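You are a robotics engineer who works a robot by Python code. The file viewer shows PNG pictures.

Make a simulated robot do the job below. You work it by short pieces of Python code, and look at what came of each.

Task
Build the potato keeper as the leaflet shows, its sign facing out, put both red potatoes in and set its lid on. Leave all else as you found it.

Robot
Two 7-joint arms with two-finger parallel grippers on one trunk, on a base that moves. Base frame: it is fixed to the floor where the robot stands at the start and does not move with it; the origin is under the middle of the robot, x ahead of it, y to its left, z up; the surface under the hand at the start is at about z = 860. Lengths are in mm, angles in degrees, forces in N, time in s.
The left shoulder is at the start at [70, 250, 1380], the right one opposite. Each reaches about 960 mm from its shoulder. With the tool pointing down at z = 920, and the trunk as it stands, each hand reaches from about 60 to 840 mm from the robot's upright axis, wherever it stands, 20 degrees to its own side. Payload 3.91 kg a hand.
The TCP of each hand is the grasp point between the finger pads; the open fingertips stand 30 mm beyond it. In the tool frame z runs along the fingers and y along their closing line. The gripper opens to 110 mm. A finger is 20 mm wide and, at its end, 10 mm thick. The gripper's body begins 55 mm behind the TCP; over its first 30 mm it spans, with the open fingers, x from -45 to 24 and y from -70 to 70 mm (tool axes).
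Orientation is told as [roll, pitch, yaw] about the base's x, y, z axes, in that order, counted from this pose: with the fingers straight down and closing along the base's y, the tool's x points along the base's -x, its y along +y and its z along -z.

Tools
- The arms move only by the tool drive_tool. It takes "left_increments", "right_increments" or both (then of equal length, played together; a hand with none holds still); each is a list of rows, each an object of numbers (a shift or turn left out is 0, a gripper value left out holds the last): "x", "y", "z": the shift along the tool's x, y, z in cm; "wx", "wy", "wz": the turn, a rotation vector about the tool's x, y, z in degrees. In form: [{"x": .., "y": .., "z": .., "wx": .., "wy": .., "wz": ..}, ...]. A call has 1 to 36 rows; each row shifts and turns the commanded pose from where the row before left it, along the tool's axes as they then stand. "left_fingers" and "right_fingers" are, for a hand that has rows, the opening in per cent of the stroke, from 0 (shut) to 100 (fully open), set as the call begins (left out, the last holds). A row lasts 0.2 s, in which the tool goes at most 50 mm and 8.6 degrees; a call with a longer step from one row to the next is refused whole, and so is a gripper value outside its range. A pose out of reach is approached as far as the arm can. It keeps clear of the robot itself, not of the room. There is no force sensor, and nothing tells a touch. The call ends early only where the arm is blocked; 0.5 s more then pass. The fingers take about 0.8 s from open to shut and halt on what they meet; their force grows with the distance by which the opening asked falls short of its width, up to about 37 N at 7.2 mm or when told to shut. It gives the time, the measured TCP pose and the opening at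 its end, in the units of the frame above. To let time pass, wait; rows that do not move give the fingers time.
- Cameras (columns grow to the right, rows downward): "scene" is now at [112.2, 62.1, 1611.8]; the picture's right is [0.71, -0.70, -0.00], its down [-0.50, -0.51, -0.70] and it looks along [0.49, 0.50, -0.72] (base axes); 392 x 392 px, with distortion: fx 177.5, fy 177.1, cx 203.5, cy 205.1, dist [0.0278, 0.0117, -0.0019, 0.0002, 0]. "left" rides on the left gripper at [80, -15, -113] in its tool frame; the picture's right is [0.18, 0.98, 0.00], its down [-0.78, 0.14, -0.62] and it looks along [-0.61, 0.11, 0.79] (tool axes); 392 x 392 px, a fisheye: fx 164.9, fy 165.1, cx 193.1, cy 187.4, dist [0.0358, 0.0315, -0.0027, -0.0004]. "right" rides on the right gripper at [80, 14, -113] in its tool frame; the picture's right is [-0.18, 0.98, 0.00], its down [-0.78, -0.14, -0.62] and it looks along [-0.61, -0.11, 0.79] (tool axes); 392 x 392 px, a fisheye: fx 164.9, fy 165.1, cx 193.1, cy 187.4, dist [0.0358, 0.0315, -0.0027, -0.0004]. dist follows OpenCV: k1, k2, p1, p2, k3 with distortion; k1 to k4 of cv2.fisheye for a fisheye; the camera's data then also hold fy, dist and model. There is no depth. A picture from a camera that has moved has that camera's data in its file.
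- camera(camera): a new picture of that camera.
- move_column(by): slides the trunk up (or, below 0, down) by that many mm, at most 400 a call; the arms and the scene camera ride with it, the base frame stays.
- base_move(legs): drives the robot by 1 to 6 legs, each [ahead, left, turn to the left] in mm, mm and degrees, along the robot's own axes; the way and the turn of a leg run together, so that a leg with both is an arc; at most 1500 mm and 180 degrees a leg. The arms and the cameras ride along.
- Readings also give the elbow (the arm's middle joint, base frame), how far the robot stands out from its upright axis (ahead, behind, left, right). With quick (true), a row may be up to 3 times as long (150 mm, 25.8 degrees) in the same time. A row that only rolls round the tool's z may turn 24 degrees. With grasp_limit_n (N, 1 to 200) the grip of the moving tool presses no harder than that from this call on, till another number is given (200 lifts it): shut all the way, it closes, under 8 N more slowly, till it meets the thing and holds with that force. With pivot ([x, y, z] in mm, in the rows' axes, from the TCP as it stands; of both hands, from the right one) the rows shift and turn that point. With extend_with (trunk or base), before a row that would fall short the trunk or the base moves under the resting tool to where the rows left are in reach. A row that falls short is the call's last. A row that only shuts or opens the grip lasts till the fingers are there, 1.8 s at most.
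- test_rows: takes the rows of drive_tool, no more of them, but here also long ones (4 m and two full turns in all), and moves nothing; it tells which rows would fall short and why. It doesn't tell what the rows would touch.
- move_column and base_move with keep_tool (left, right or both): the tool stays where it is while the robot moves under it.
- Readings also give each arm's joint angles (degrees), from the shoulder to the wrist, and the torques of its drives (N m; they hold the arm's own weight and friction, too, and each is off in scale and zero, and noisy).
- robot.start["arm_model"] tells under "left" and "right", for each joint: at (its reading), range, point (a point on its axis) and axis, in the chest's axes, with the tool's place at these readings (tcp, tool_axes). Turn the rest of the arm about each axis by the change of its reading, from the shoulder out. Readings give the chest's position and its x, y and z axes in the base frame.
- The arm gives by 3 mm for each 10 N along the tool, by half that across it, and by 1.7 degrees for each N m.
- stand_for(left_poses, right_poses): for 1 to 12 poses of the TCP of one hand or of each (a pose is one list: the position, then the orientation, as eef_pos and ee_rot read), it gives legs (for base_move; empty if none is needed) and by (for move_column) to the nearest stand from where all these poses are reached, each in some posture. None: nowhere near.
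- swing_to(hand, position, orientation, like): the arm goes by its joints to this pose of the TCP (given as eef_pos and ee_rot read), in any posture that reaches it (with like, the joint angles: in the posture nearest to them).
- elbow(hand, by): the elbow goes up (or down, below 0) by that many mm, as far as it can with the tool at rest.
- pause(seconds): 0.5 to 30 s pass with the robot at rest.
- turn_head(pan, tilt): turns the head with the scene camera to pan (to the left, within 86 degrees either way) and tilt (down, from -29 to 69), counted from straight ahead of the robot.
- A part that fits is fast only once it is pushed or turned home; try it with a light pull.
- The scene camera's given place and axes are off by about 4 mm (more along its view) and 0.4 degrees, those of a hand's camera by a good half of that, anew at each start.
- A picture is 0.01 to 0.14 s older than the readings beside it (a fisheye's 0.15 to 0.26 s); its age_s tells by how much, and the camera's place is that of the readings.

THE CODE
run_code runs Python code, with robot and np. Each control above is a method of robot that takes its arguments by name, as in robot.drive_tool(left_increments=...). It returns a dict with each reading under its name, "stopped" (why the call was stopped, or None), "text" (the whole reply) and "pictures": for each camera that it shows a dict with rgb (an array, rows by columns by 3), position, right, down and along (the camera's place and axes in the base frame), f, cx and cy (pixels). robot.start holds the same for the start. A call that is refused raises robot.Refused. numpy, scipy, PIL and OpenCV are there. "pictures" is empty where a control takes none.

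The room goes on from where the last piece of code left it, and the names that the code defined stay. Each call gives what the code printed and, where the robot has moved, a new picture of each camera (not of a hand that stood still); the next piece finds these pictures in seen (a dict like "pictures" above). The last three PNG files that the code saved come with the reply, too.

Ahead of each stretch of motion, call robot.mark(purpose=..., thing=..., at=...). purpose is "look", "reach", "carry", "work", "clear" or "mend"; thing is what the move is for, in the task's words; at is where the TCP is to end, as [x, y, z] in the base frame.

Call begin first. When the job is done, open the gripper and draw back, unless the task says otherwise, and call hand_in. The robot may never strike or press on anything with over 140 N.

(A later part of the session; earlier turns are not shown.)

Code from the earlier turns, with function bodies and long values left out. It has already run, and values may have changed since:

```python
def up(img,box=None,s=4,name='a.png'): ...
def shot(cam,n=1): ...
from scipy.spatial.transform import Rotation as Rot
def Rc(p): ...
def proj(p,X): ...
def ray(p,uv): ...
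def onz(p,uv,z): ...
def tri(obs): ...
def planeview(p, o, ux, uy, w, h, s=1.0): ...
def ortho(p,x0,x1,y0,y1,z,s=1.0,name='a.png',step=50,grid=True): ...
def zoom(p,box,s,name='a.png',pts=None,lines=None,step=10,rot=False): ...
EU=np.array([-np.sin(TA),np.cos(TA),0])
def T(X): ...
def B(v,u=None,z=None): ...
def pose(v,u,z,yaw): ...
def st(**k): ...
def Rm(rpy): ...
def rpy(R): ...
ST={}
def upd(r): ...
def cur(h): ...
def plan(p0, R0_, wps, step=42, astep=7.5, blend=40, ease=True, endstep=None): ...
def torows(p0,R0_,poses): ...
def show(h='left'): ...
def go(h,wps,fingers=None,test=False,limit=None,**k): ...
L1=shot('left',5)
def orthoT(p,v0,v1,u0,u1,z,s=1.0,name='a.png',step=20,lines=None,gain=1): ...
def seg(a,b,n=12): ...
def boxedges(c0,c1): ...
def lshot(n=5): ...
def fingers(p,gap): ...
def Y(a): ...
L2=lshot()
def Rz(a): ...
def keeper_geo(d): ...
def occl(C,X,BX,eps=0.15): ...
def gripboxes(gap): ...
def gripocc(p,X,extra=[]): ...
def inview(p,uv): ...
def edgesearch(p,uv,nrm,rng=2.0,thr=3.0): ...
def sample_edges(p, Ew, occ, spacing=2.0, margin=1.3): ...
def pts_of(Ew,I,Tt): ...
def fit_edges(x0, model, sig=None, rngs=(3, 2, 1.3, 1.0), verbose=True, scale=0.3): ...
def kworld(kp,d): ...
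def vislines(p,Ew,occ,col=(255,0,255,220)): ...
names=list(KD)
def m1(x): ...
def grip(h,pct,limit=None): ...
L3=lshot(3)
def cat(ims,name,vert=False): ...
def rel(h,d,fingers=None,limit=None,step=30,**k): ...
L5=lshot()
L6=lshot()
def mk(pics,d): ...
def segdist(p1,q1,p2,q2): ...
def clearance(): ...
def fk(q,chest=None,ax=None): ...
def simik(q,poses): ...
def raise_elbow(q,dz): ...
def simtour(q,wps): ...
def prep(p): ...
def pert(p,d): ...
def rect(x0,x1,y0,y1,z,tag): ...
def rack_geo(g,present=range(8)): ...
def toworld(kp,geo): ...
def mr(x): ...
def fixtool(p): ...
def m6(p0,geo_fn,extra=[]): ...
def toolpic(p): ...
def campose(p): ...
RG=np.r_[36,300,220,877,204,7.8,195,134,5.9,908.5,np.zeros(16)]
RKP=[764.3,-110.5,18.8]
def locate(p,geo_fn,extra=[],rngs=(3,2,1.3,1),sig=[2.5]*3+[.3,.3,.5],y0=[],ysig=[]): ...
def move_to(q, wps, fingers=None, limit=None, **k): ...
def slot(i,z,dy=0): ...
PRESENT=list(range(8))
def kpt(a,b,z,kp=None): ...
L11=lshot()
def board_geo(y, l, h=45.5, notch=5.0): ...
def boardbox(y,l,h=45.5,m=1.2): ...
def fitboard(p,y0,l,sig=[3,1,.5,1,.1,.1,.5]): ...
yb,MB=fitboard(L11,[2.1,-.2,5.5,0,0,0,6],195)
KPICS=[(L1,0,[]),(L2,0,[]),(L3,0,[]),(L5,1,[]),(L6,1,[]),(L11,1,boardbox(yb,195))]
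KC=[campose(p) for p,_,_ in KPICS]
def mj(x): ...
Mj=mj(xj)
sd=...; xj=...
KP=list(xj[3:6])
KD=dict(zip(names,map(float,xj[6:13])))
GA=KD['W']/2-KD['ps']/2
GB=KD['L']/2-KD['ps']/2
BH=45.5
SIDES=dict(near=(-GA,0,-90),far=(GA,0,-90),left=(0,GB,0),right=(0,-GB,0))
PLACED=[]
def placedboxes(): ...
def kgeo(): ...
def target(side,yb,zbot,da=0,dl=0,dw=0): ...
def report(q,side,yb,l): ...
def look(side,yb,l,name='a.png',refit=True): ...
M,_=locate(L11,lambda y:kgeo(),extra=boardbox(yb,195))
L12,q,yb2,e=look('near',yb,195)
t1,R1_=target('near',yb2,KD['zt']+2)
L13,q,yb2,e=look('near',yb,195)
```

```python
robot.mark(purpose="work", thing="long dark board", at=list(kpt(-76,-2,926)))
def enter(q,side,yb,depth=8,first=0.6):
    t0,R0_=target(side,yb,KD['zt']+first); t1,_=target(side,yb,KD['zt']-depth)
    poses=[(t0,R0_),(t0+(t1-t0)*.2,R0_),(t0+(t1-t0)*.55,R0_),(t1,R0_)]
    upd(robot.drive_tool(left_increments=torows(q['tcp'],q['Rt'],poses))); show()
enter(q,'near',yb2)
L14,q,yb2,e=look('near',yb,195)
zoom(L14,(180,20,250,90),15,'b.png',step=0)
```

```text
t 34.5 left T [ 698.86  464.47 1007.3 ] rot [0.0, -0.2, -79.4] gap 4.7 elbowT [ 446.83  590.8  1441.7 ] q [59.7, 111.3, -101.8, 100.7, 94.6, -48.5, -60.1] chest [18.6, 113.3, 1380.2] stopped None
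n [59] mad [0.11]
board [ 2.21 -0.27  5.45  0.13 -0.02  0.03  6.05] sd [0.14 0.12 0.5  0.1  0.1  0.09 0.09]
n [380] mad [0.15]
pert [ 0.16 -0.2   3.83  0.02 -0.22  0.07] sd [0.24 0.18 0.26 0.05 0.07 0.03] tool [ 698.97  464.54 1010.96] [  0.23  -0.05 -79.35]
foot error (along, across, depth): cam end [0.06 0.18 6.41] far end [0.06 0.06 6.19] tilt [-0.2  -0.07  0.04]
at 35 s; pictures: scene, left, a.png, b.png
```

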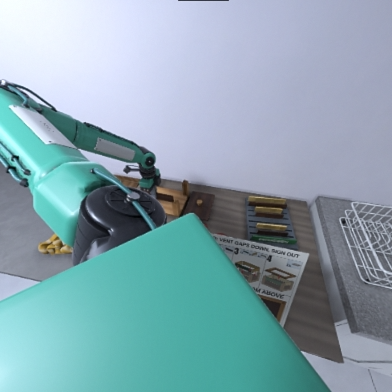

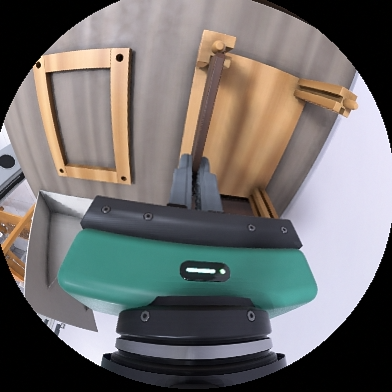

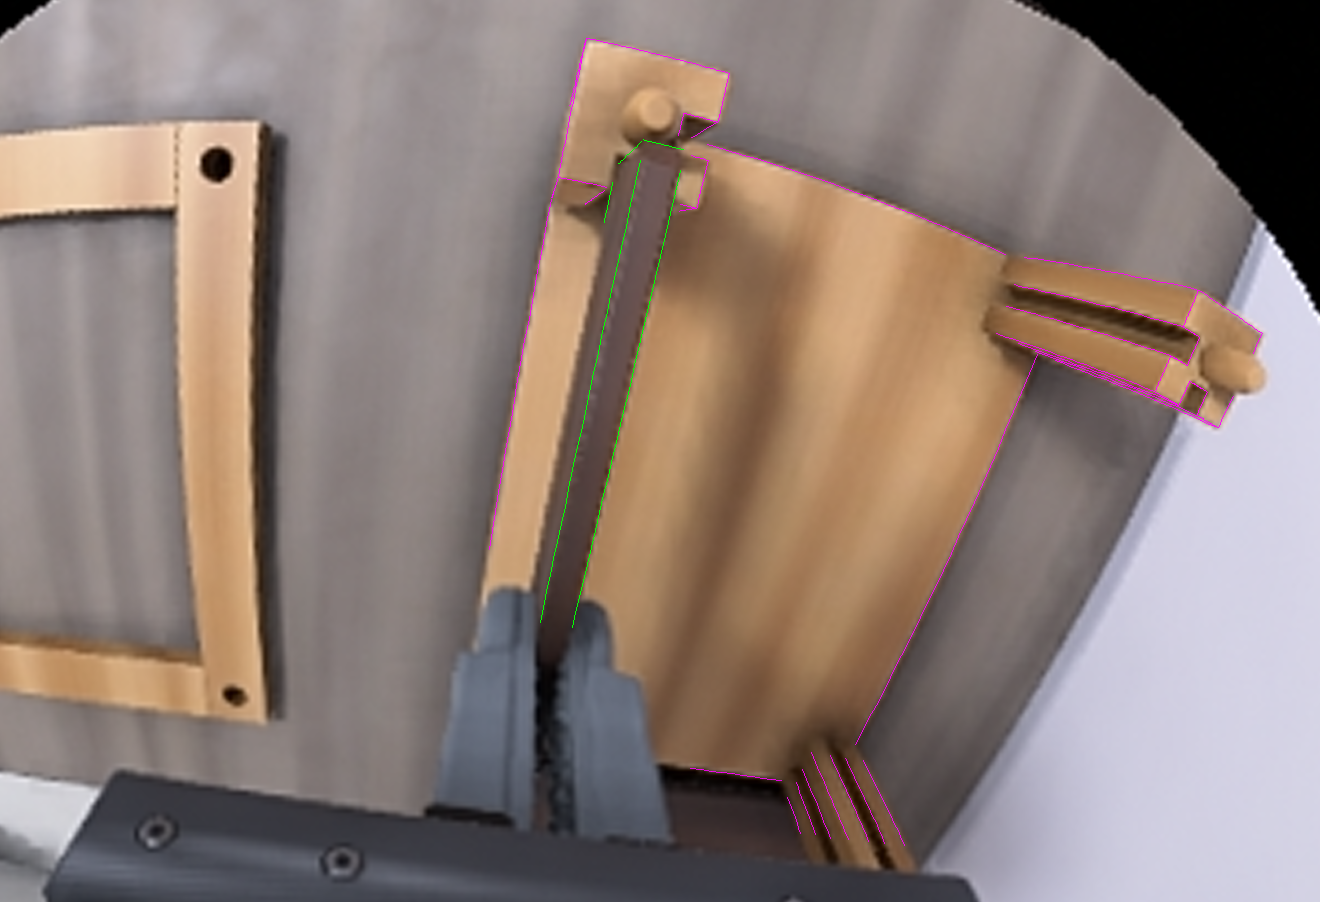

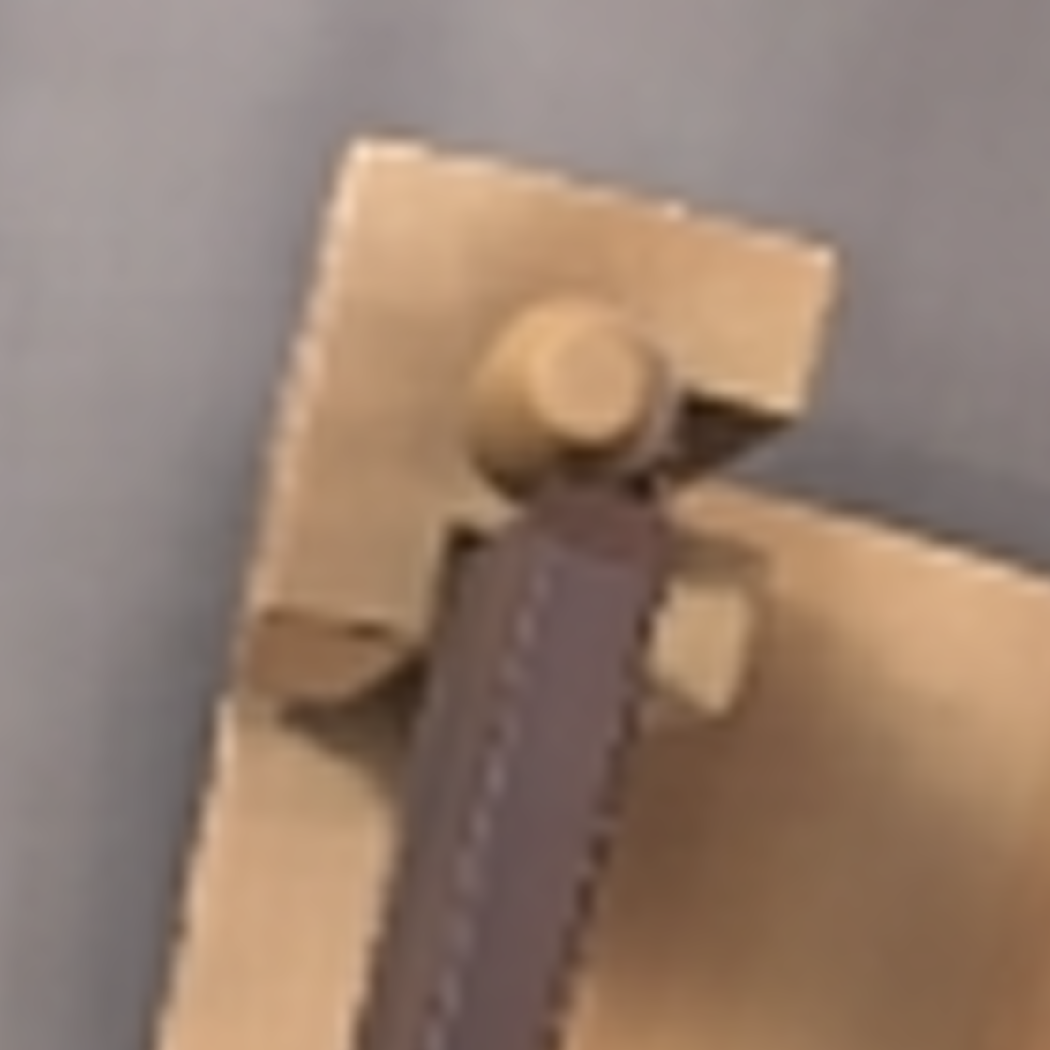

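```python
t1,R1_=target('near',yb2,KD['zp']+0.3)
move_to(q,[(t1,R1_)],step=18)
L15,q,yb2,e=look('near',yb,195)
print(KD['zt']-KD['zp'])
```

```text
t 36.2 left T [700.   463.52 924.3 ] rot [0.1, 0.2, -79.3] gap 4.7 elbowT [ 492.66  562.98 1409.8 ] q [58.1, 102.1, -111.4, 93.6, 95.3, -37.3, -58.9] chest [18.6, 113.2, 1379.9] stopped None
n [56] mad [0.2]
board [ 2.22 -0.48  5.51  0.09 -0.01 -0.01  5.58] sd [0.17 0.14 0.51 0.12 0.1  0.11 0.12]
n [300] mad [0.15]
pert [ 2.5  -0.82  3.46  0.14  0.02 -0.14] sd [0.06 0.08 0.14 0.05 0.04 0.03] tool [699.32 464.37 928.95] [  0.08   0.44 -79.49]
foot error (along, across, depth): cam end [ 0.34  0.39 87.62] far end [ 0.35 -0.06 89.07] tilt [-0.09  0.43  0.13]
91.15018620914668
at 36 s; pictures: scene, left, a.png
```

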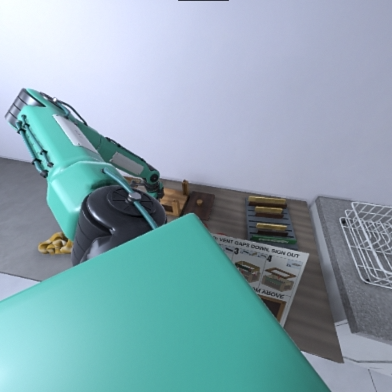

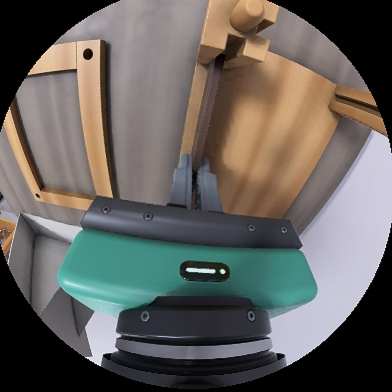

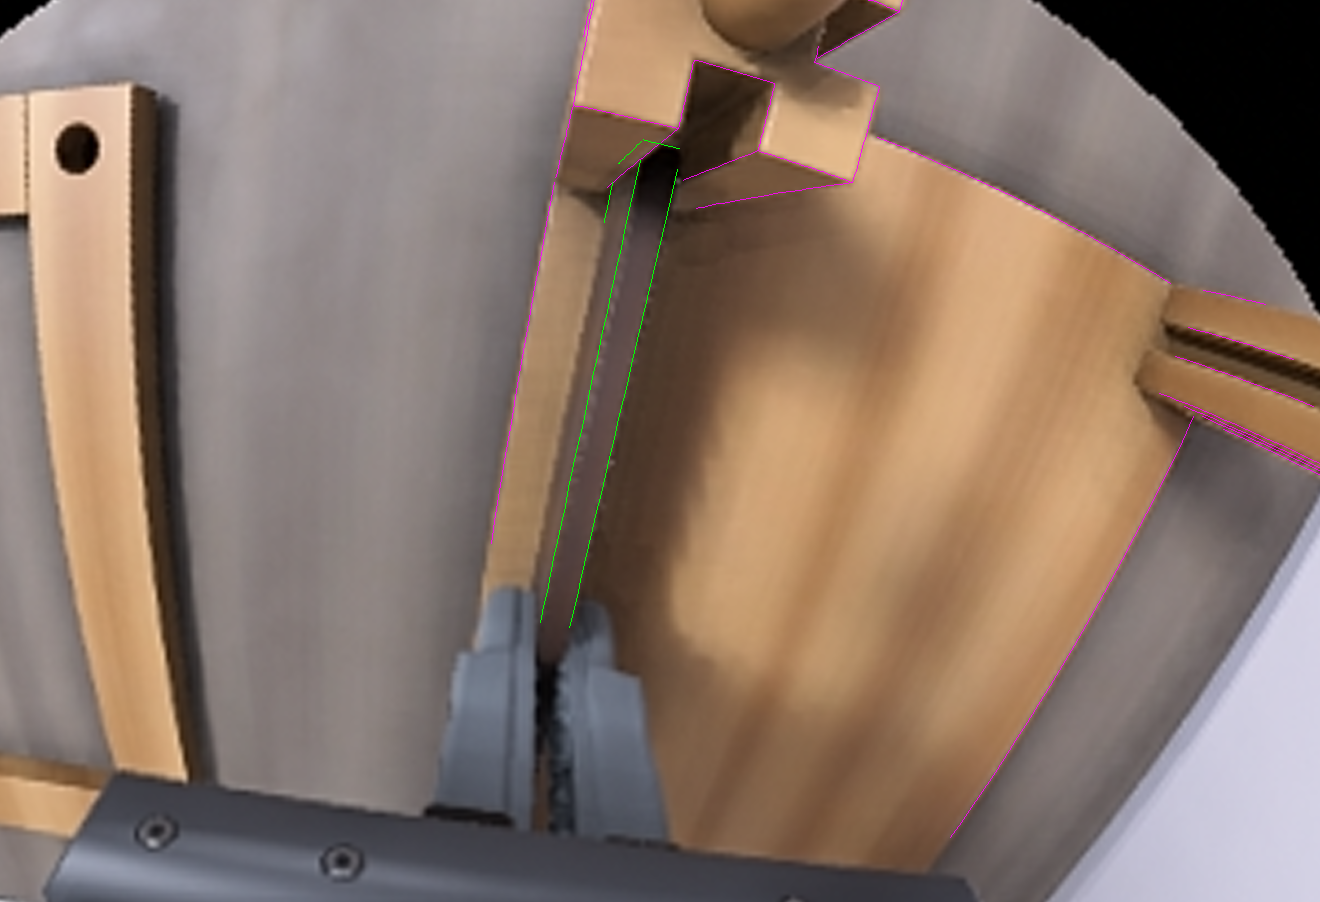

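```python
move_to(q,[(q['tcp']+[0,0,-4],None)],step=4)
L16,q,yb2,e=look('near',yb,195)
print(ST['left_joint torques'])
```

```text
t 36.6 left T [699.8  463.56 924.1 ] rot [0.2, 0.1, -79.3] gap 4.7 elbowT [ 491.45  559.96 1409.7 ] q [58.1, 101.8, -111.5, 93.2, 95.7, -37.0, -59.2] chest [16.4, 111.9, 1380.8] stopped None
n [50] mad [0.19]
board [ 2.21 -0.48  5.49  0.01 -0.02  0.01  5.58] sd [0.22 0.17 0.5  0.17 0.1  0.1  0.13]
n [289] mad [0.17]
pert [ 1.05  0.3   1.53  0.25 -0.06 -0.13] sd [0.06 0.09 0.14 0.06 0.04 0.03] tool [698.9  464.44 925.28] [  0.3    0.37 -79.45]
foot error (along, across, depth): cam end [ 0.33 -0.06 91.4 ] far end [ 0.33 -0.09 92.61] tilt [-0.29  0.36  0.01]
[0.69, 8.01, 3.88, 1.93, 0.33, 0.3, 0.06]
at 37 s; pictures: scene, a.png
```

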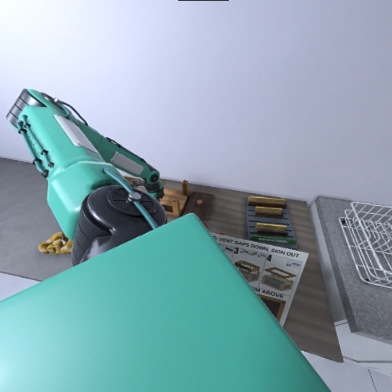

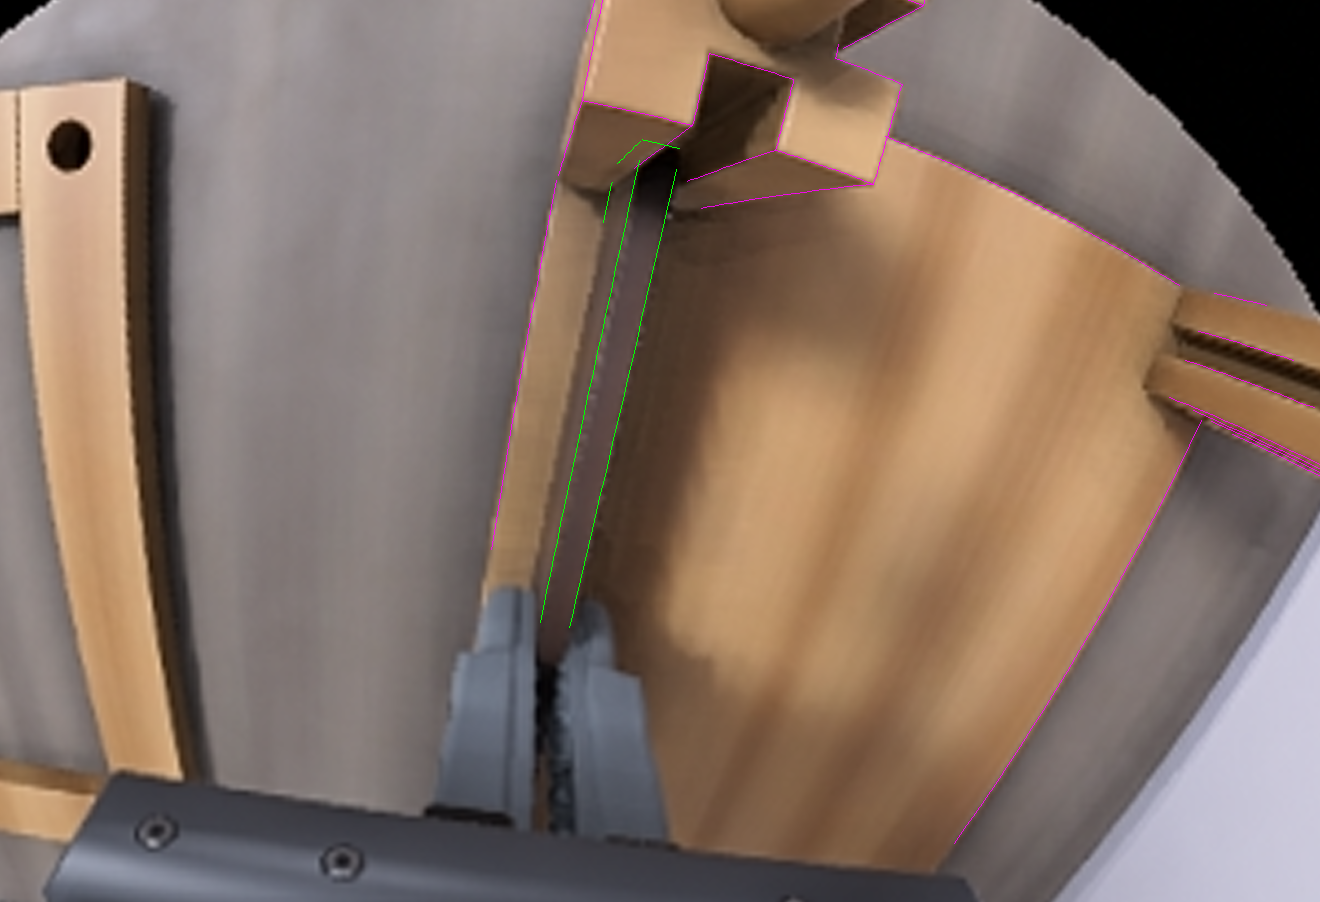

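```python
def settle():
    upd(robot.pause(seconds=0.5))
_lshot0=lshot
def lshot(n=5,wait=True):
    if wait: settle()
    return _lshot0(n)
PLACED.append(('near',0))
robot.mark(purpose="clear", thing="long dark board", at=list(kpt(-76,-2,1025)))
grip('left',22)
def to_rack(i,thing):
    p,R=cur('left'); h=slot(i,947); RY=Y(RKP[2]-90)
    robot.mark(purpose="reach", thing=thing, at=list(slot(i,915)))
    up_=np.r_[p[:2],1035]; 
    r=go('left',[(up_,None),(np.r_[h[:2],1030]+60*EU,RY),(h+[0,0,30],RY),(h,RY)],blend=[25,50,15]); clearance()
    p=lshot(); M,_=locate(p,lambda y:toworld(RKP,rack_geo(RG,PRESENT)),rngs=(4,2.5,1.5,1,1))
    print('slot in tool',M[0]['Rt'].T@(slot(i,915)-M[0]['tcp']))
    zoom(p,(20,10,380,240),3.7,'a.png',lines=vislines(*M),step=0)
    return p,M[0]
L17,q=to_rack(6,'second long dark board')
S5=shot('scene',4); zoom(S5,(220,130,330,250),9,'b.png',step=0)
```

```text
t 37.5 left T [699.68 463.48 920.  ] rot [-0.4, 0.1, -79.3] gap 23.9 elbowT [ 497.98  562.53 1407.1 ] q [58.0, 101.4, -111.9, 92.7, 96.5, -36.8, -59.8] chest [17.5, 113.4, 1381.5] stopped None
t 42.6 left T [852.71 -96.56 943.8 ] rot [0.4, 0.1, -71.3] gap 23.9 elbowT [ 636.68  185.44 1255.6 ] q [67.5, 37.0, -84.7, 48.8, 81.5, -71.7, -26.2] chest [19.4, 110.8, 1378.6] stopped None
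leaflet top to upper arm axis 173, forearm axis 212 shoulder [ 259.79  236.22 1379.5 ]
n [551] mad [0.16]
pert [-1.01 -2.83 -1.13  0.1   0.06  0.24] sd [0.17 0.18 0.12 0.06 0.05 0.03] tool [851.86 -96.81 942.42] [  0.2    0.21 -71.03]
slot in tool [-2.25  1.3  27.42]
at 43 s; pictures: scene, left, a.png, b.png
```

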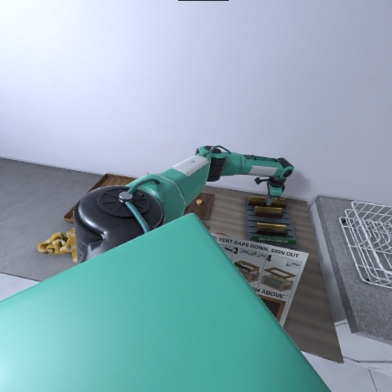

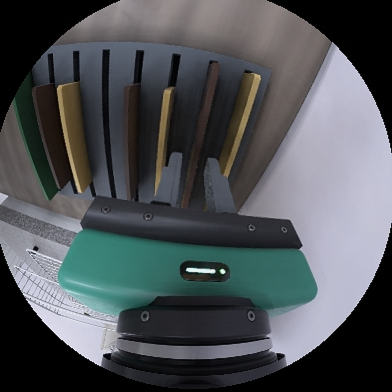

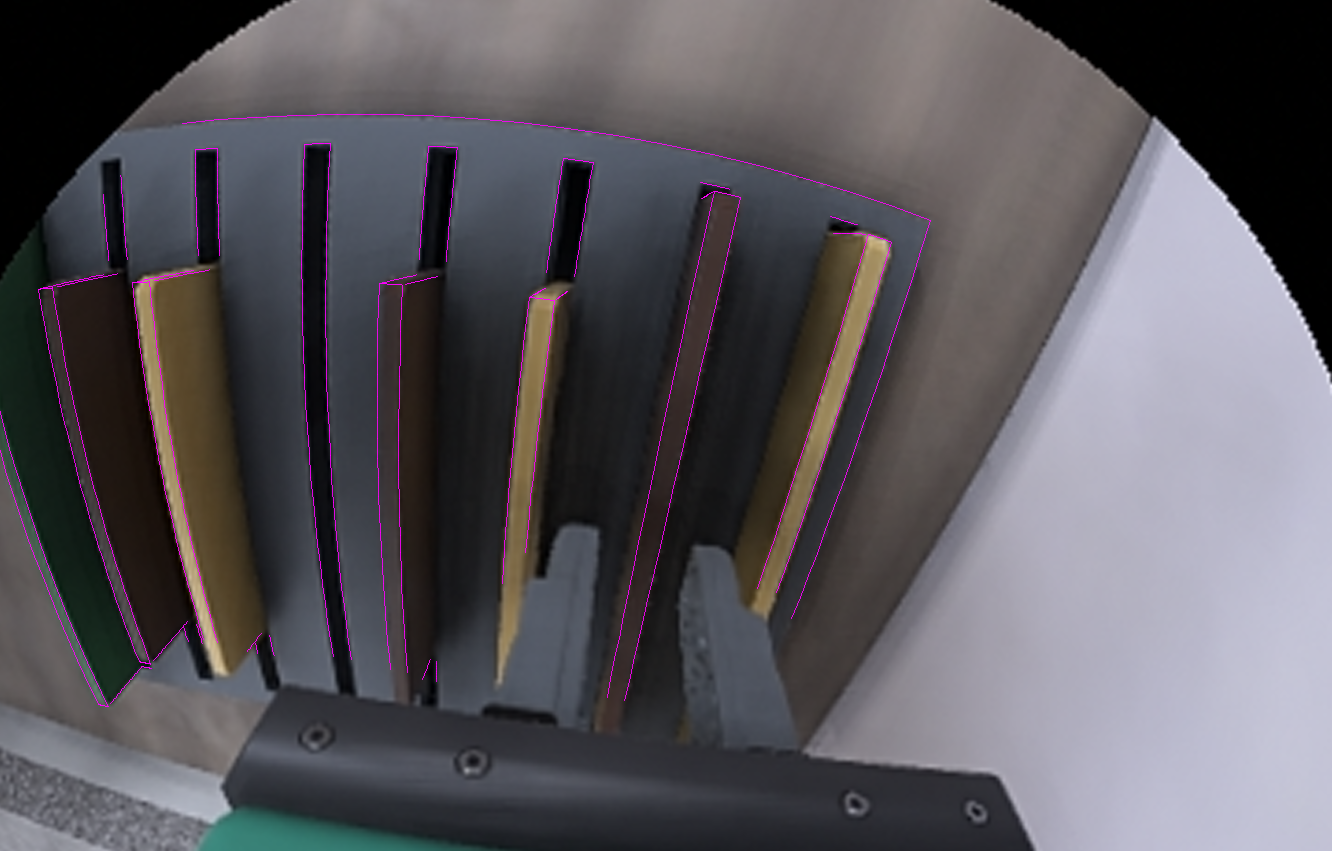

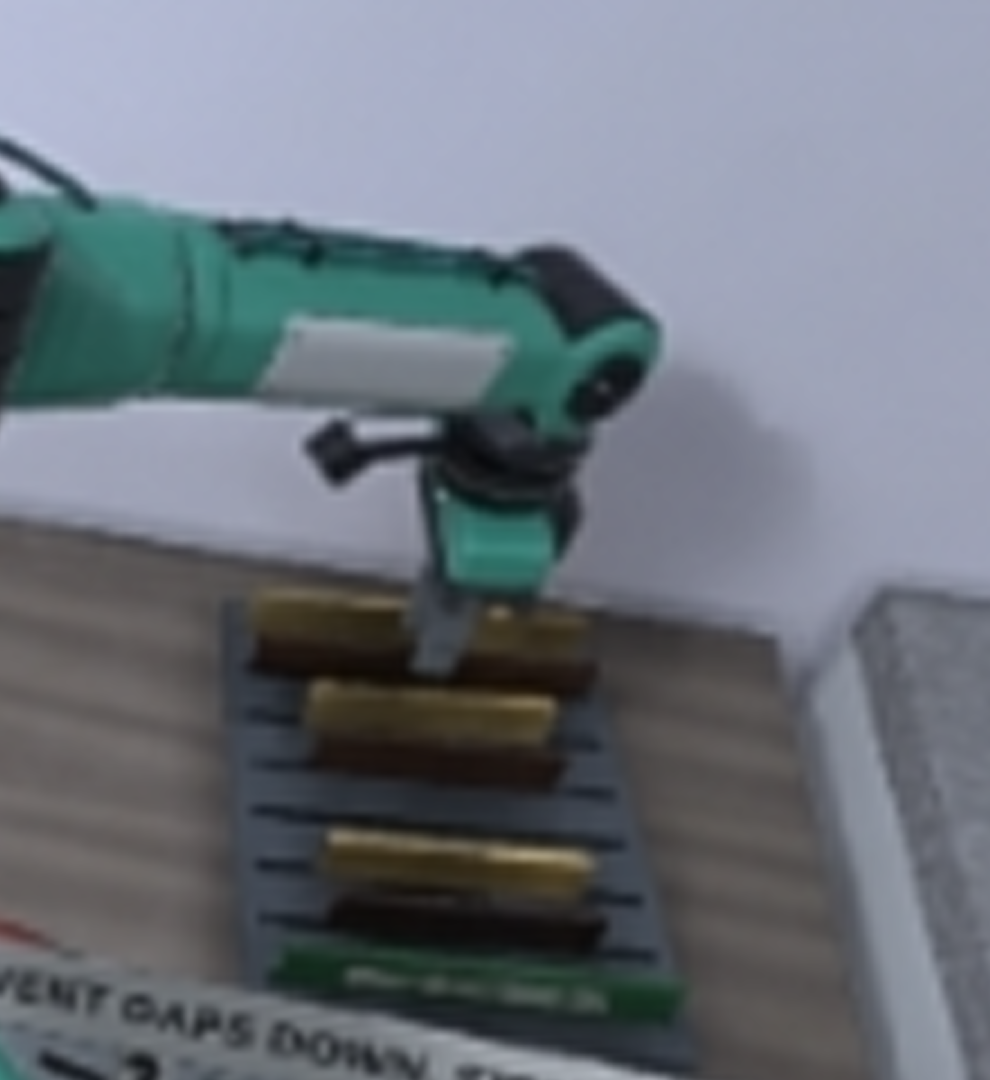

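```python
def pick(q,i):
    move_to(q,[(slot(i,914.5),Y(RKP[2]-90))],step=20)
    grip('left',0)
    p=lshot(wait=False); M,_=locate(p,lambda y:toworld(RKP,rack_geo(RG,PRESENT)),rngs=(3,2,1.3,1))
    q=M[0]; c=q['Rt'].T@(slot(i,908.5)-q['tcp']); tl=np.degrees(Rot.from_matrix(q['Rt'].T@Y(RKP[2]-90)).as_rotvec())
    print('board top centre in tool',c,'tilt',tl)
    return p,q,np.array([c[0],-.27,c[2],.12,tl[1],0,6])
def carry(q,i,side,yb,thing,row):
    PRESENT.remove(i)
    t1,R1_=target(side,yb,KD['zt']+18); tf,_=target(side,yb,KD['zp']+row*BH)
    robot.mark(purpose="carry", thing=thing, at=list(tf))
    zt_=t1[2]+22; p0=q['tcp']
    wps=[(p0+[0,0,60],q['Rt']),(np.r_[p0[:2],zt_]+90*EU,q['Rt']),(np.r_[t1[:2],zt_],R1_),(t1,R1_)]
    move_to(q,wps,blend=[25,50,10]); clearance()
L18,q,yb=pick(q,6)
assert abs(ST['left_finger_gap']-4.7)<1
carry(q,6,'far',yb,'second long dark board',0)
L19,q,yb2,e=look('far',yb,195)
```

```text
t 43.9 left T [854.99 -97.93 916.8 ] rot [0.3, 0.1, -71.3] gap 23.9 elbowT [ 631.27  172.14 1244.9 ] q [66.0, 34.4, -85.6, 43.7, 82.6, -69.1, -28.6] chest [20.0, 110.8, 1380.1] stopped None
t 44.7 left T [854.95 -97.62 917.5 ] rot [0.3, 0.1, -71.3] gap 4.7 elbowT [ 631.58  170.65 1240.3 ] q [66.0, 34.3, -85.5, 43.5, 82.5, -69.2, -28.7] chest [19.7, 111.3, 1380.0] stopped None
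n [487] mad [0.18]
pert [-0.57 -0.93 -1.18  0.07  0.07  0.32] sd [0.14 0.15 0.1  0.05 0.05 0.03] tool [853.84 -98.25 916.19] [  0.16   0.27 -71.03]
board top centre in tool [-0.5  -0.4   7.68] tilt [ 0.16 -0.27  0.17]
t 48.8 left T [ 855.01  465.59 1035.1 ] rot [0.1, 0.2, -79.6] gap 4.7 elbowT [ 524.95  537.76 1390.2 ] q [58.6, 96.0, -88.4, 71.0, 103.5, -63.2, -74.9] chest [18.6, 112.8, 1377.8] stopped None
leaflet top to upper arm axis 282, forearm axis 350 shoulder [ 259.37  238.35 1378.46]
n [60] mad [0.13]
board [ 0.33 -0.05  7.68 -0.01 -0.27 -0.    5.98] sd [0.14 0.15 0.5  0.13 0.1  0.1  0.12]
n [300] mad [0.14]
pert [ 0.11 -0.4   2.06  0.19 -0.18 -0.01] sd [0.58 0.31 0.36 0.07 0.17 0.03] tool [ 856.33  467.14 1037.19] [  0.22   0.45 -79.68]
foot error (along, across, depth): cam end [  3.09   5.69 -18.01] far end [  3.09   4.94 -17.4 ] tilt [-0.22  0.18  0.22]
at 49 s; pictures: scene, left, a.png
```

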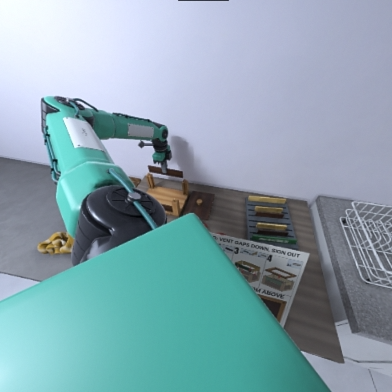

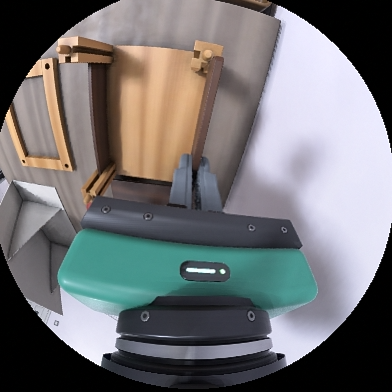

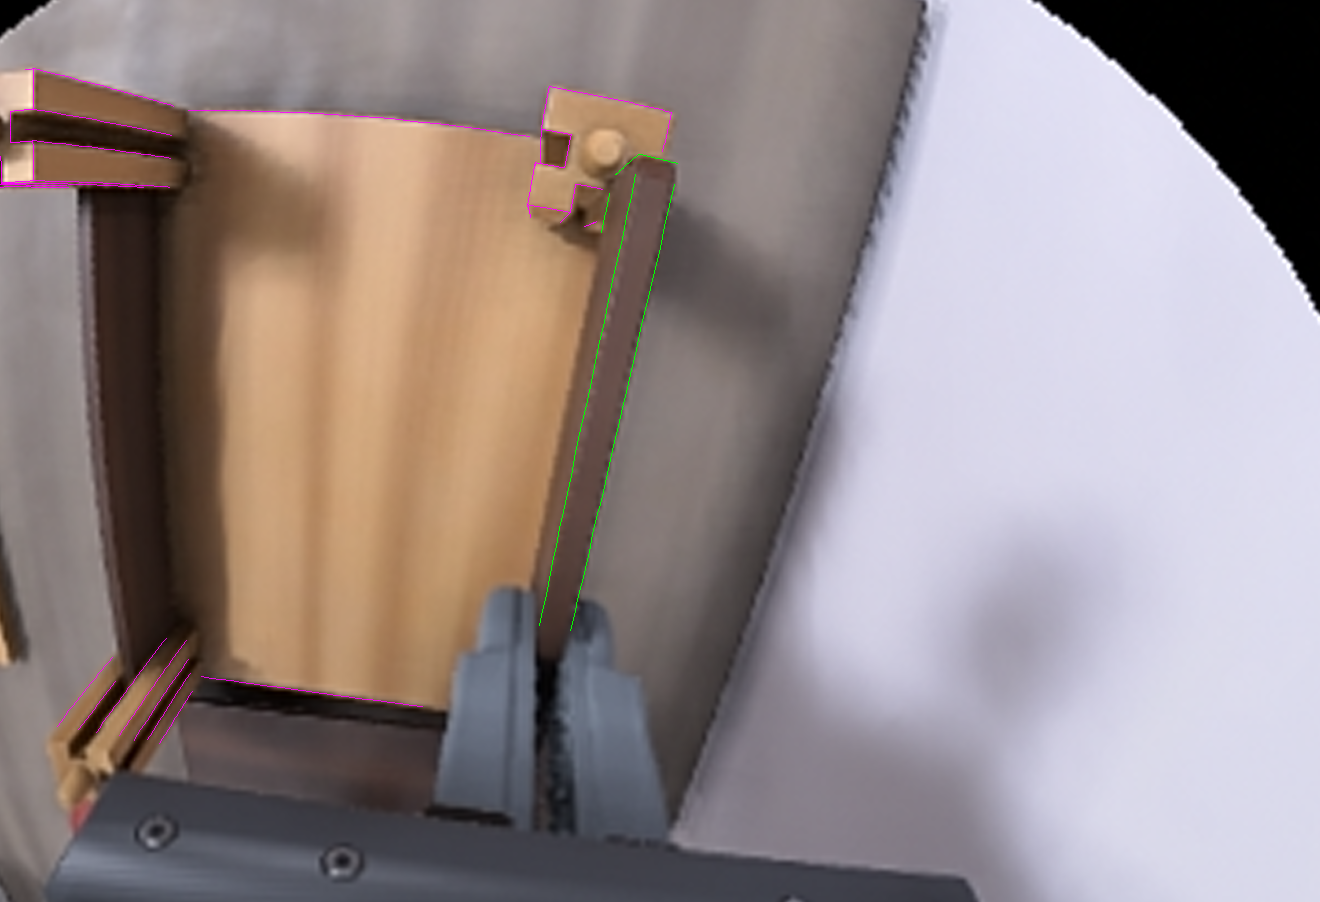

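```python
def approach(q,side,yb2,h):
    t1,R1_=target(side,yb2,KD['zt']+h); dz=q['tcp'][2]-t1[2]
    poses=[(t1,R1_)] if dz<5 else [(t1+[0,0,dz*.62],R1_),(t1+[0,0,dz*.25],R1_),(t1,R1_)]
    upd(robot.drive_tool(left_increments=torows(q['tcp'],q['Rt'],poses)))
def worst(e): return max(abs(e[0][1]),abs(e[1][1])),abs(e[0][0]),-max(e[0][2],e[1][2])
def lineup(q,side,yb,yb2,l):
    approach(q,side,yb2,4.5)
    p,q,yb2,e=look(side,yb,l)
    for it in range(2):
        ac,al,h=worst(e)
        if ac<0.65 and al<0.8: break
        approach(q,side,yb2,max(1.5,h-2))
        p,q,yb2,e=look(side,yb,l)
    return p,q,yb2,e
p,q,yb2,e=lineup(q,'far',yb,yb2,195)
ac,al,h=worst(e)
if ac<0.8 and al<0.9:
    robot.mark(purpose="work", thing="second long dark board", at=list(target('far',yb2,KD['zp'])[0]))
    enter(q,'far',yb2,first=min(1.5,h*.5)); print('before',yb2)
    p,q,yb3,e=look('far',yb,195)
    zoom(p,(180,20,250,90),12,'b.png',step=0)
```

```text
n [57] mad [0.16]
board [ 0.35  0.29  7.65  0.01 -0.27  0.04  5.25] sd [0.14 0.21 0.5  0.17 0.1  0.12 0.14]
n [315] mad [0.15]
pert [ 1.16 -0.38  1.46  0.2   0.    0.02] sd [0.45 0.26 0.29 0.06 0.13 0.03] tool [ 851.15  462.69 1023.6 ] [ -0.41  -0.1  -79.7 ]
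foot error (along, across, depth): cam end [-1.92  0.36 -3.51] far end [-1.91 -0.54 -4.77] tilt [ 0.45 -0.37  0.27]
n [59] mad [0.35]
board [ 0.36 -0.09  7.65  0.23 -0.27  0.05  5.58] sd [0.16 0.23 0.5  0.19 0.1  0.14 0.18]
n [309] mad [0.14]
pert [ 0.43 -0.73  2.05  0.17 -0.06 -0.04] sd [0.49 0.25 0.28 0.06 0.14 0.03] tool [ 850.26  462.86 1021.11] [  0.42   0.18 -79.32]
foot error (along, across, depth): cam end [-1.49 -0.4  -1.5 ] far end [-1.49 -0.78 -1.81] tilt [-0.38 -0.09  0.11]
n [59] mad [0.16]
board [ 0.43  0.2   7.68  0.12 -0.26  1.37  5.24] sd [0.19 0.2  0.5  0.16 0.1  0.27 0.12]
n [309] mad [0.14]
pert [ 0.38 -0.28  1.34  0.27 -0.11 -0.1 ] sd [0.48 0.26 0.3  0.06 0.15 0.03] tool [ 852.06  464.93 1020.78] [ -0.11   0.09 -79.32]
foot error (along, across, depth): cam end [ 0.6  -0.11 -1.01] far end [ 0.6  -0.03 -1.59] tilt [ 1.48 -0.17 -0.02]
t 54.7 left T [ 849.14  463.3  1010.4 ] rot [1.1, 0.3, -79.3] gap 4.7 elbowT [ 529.52  536.14 1388.4 ] q [56.5, 95.2, -90.4, 71.6, 104.4, -58.0, -73.9] chest [18.2, 112.9, 1377.7] stopped None
before [ 0.43  0.2   7.68  0.12 -0.26  1.37  5.24]
n [57] mad [0.31]
board [ 0.36 -0.15  7.66  0.36 -0.27  0.04  5.54] sd [0.17 0.21 0.5  0.18 0.1  0.12 0.16]
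n [292] mad [0.17]
pert [ 0.24  0.19  0.89  0.27 -0.11 -0.04] sd [0.46 0.24 0.25 0.06 0.14 0.03] tool [ 850.26  464.49 1011.42] [  1.24   0.44 -79.34]
foot error (along, across, depth): cam end [0.38 0.53 7.74] far end [ 0.39 -0.34  8.33] tilt [-1.2   0.17  0.26]
at 55 s; pictures: scene, left, a.png, b.png
```

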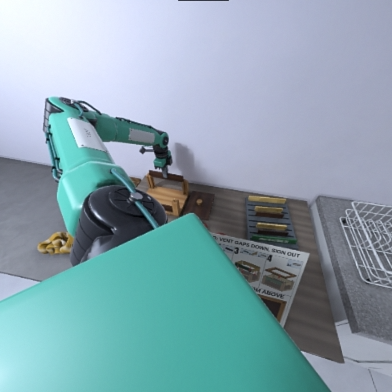

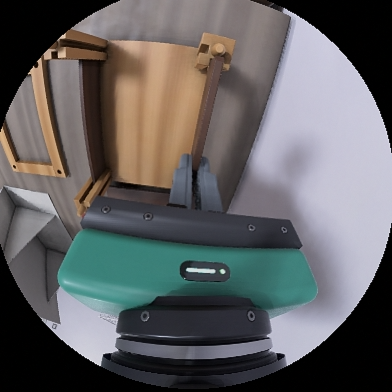

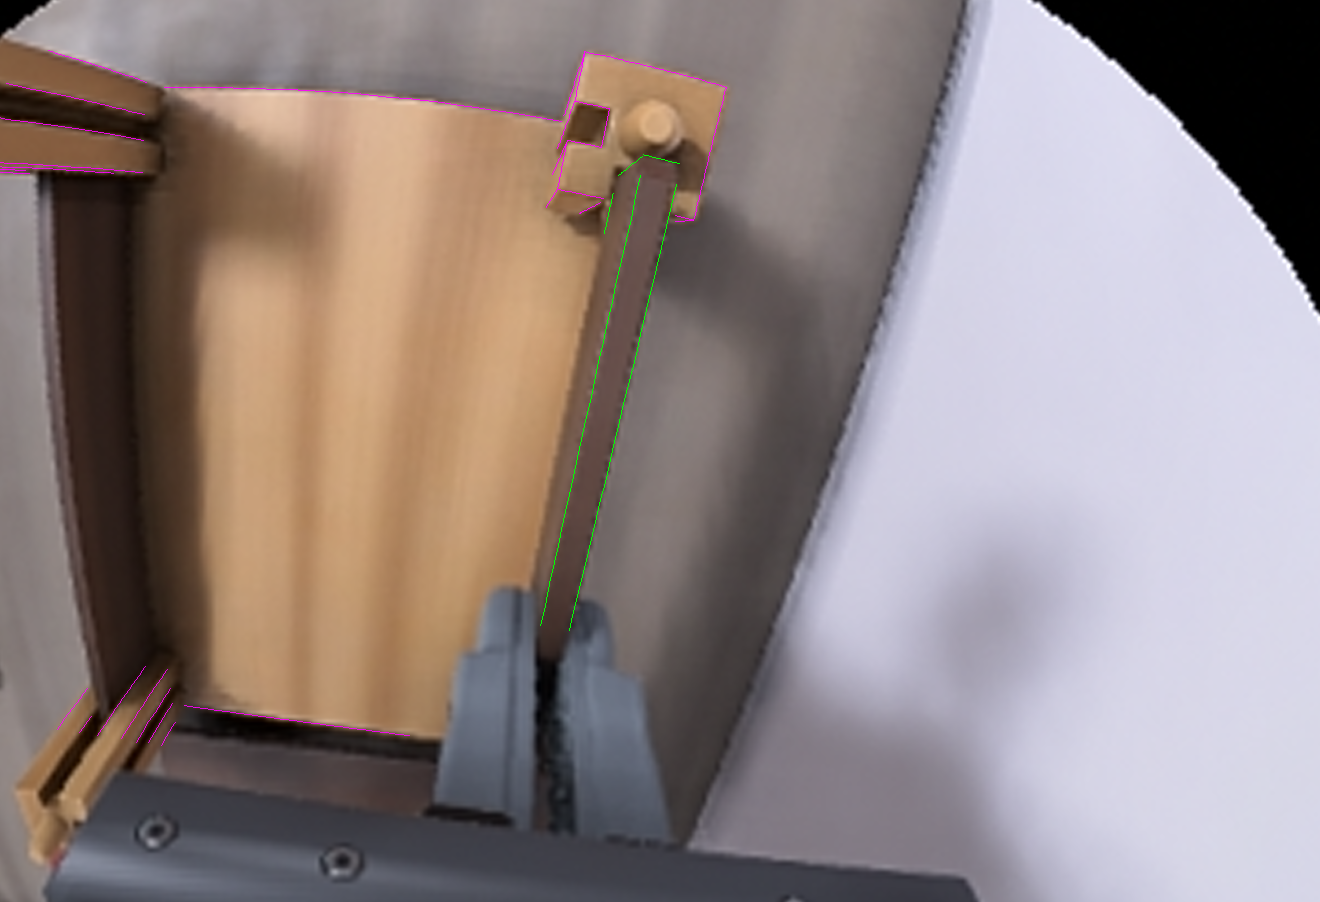

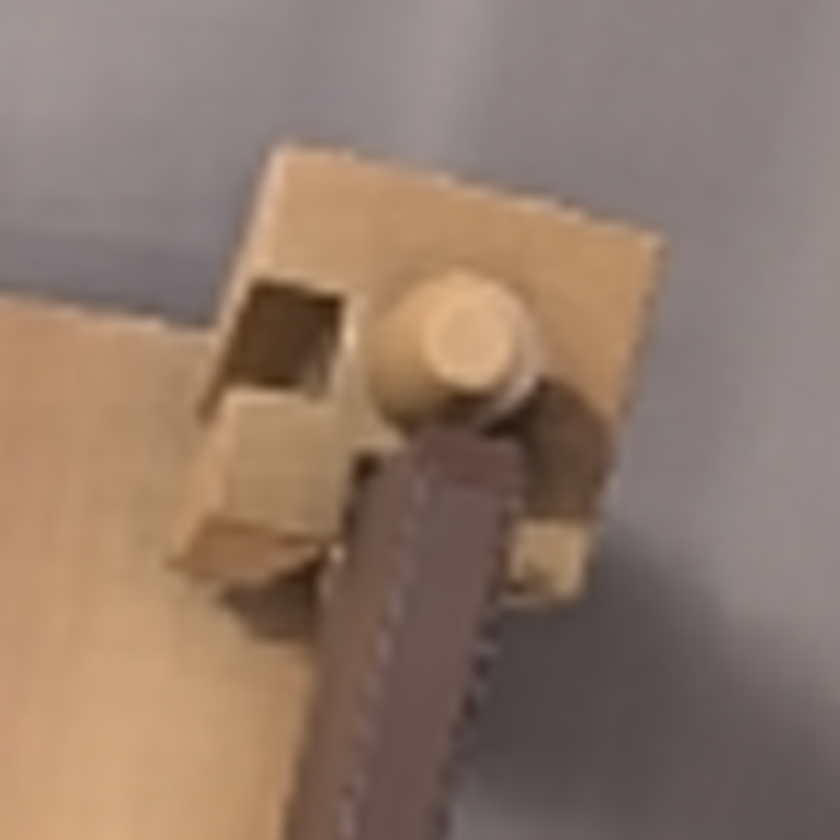

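```python
def fitboard(p,y0,l,sig=[3,.02,.02,.02,.01,.01,.02]):
    q=toolpic(p); y0=np.array(y0,float); y0[[1,3,5,6]]=[-.23,.11,0,6]
    def m(y):
        E,_=board_geo(y,l); return [(q,E,lambda X:occl(q['position'],X,gripboxes(6)))]
    def m1(z):
        y=y0.copy(); y[0]=z[0]; M=m(y)[0]; return [(M[0],[e for e in M[1] if e[2]=='end'],M[2])]
    z,sd,obs=fit_edges([y0[0]],m1,sig=[3],rngs=(2.5,1.6,1.2),verbose=False)
    # free side fit, only as a check for slip
    yc,_,_=fit_edges(y0,lambda y:[(q,[e for e in board_geo(y,l)[0] if e[2]=='top'],m(y)[0][2])],sig=[.01,1,.01,1,.01,.01,.5],rngs=(1.6,1.2,1),verbose=False)
    y=y0.copy(); y[0]=z[0]; print('board x %.2f'%y[0],'| check y %.2f yaw %.2f th %.2f'%(yc[1],yc[3],yc[6])); return y,m(y)[0]
S6=shot('scene',4); zoom(S6,(135,135,215,220),11,'c.png',step=0)
yb2,_=fitboard(p,yb,195)
def slide(q,side,yb2,row,l,yb):
    t1,R1_=target(side,yb2,KD['zp']+row*BH-1.0); t0,_=target(side,yb2,KD['zt']-14)
    move_to(q,[(t0,R1_),(t1,R1_)],step=18,blend=0); print(ST['left_joint torques'])
    return look(side,yb,l)
p,q,yb3,e=slide(q,'far',yb2,0,195,yb)
```

```text
board x 0.31 | check y -0.11 yaw 0.37 th 5.58
t 56.9 left T [851.85 464.59 927.1 ] rot [0.1, 0.1, -79.3] gap 4.7 elbowT [ 563.43  499.17 1355.  ] q [50.6, 86.3, -96.3, 61.8, 113.2, -49.3, -79.5] chest [18.3, 112.1, 1382.8] stopped None
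[7.92, 16.83, 6.76, -1.82, 0.26, 0.02, 0.1]
board x -0.20 | check y -0.36 yaw 0.15 th 5.32
n [232] mad [0.18]
pert [ 0.85 -0.22  0.34  0.24 -0.09 -0.05] sd [0.11 0.1  0.14 0.05 0.06 0.06] tool [850.61 464.59 927.3 ] [  0.18   0.28 -79.41]
foot error (along, across, depth): cam end [-0.21 -0.47 92.18] far end [-0.21 -0.71 92.22] tilt [-0.18  0.01  0.07]
at 57 s; pictures: scene, left, c.png, a.png
```

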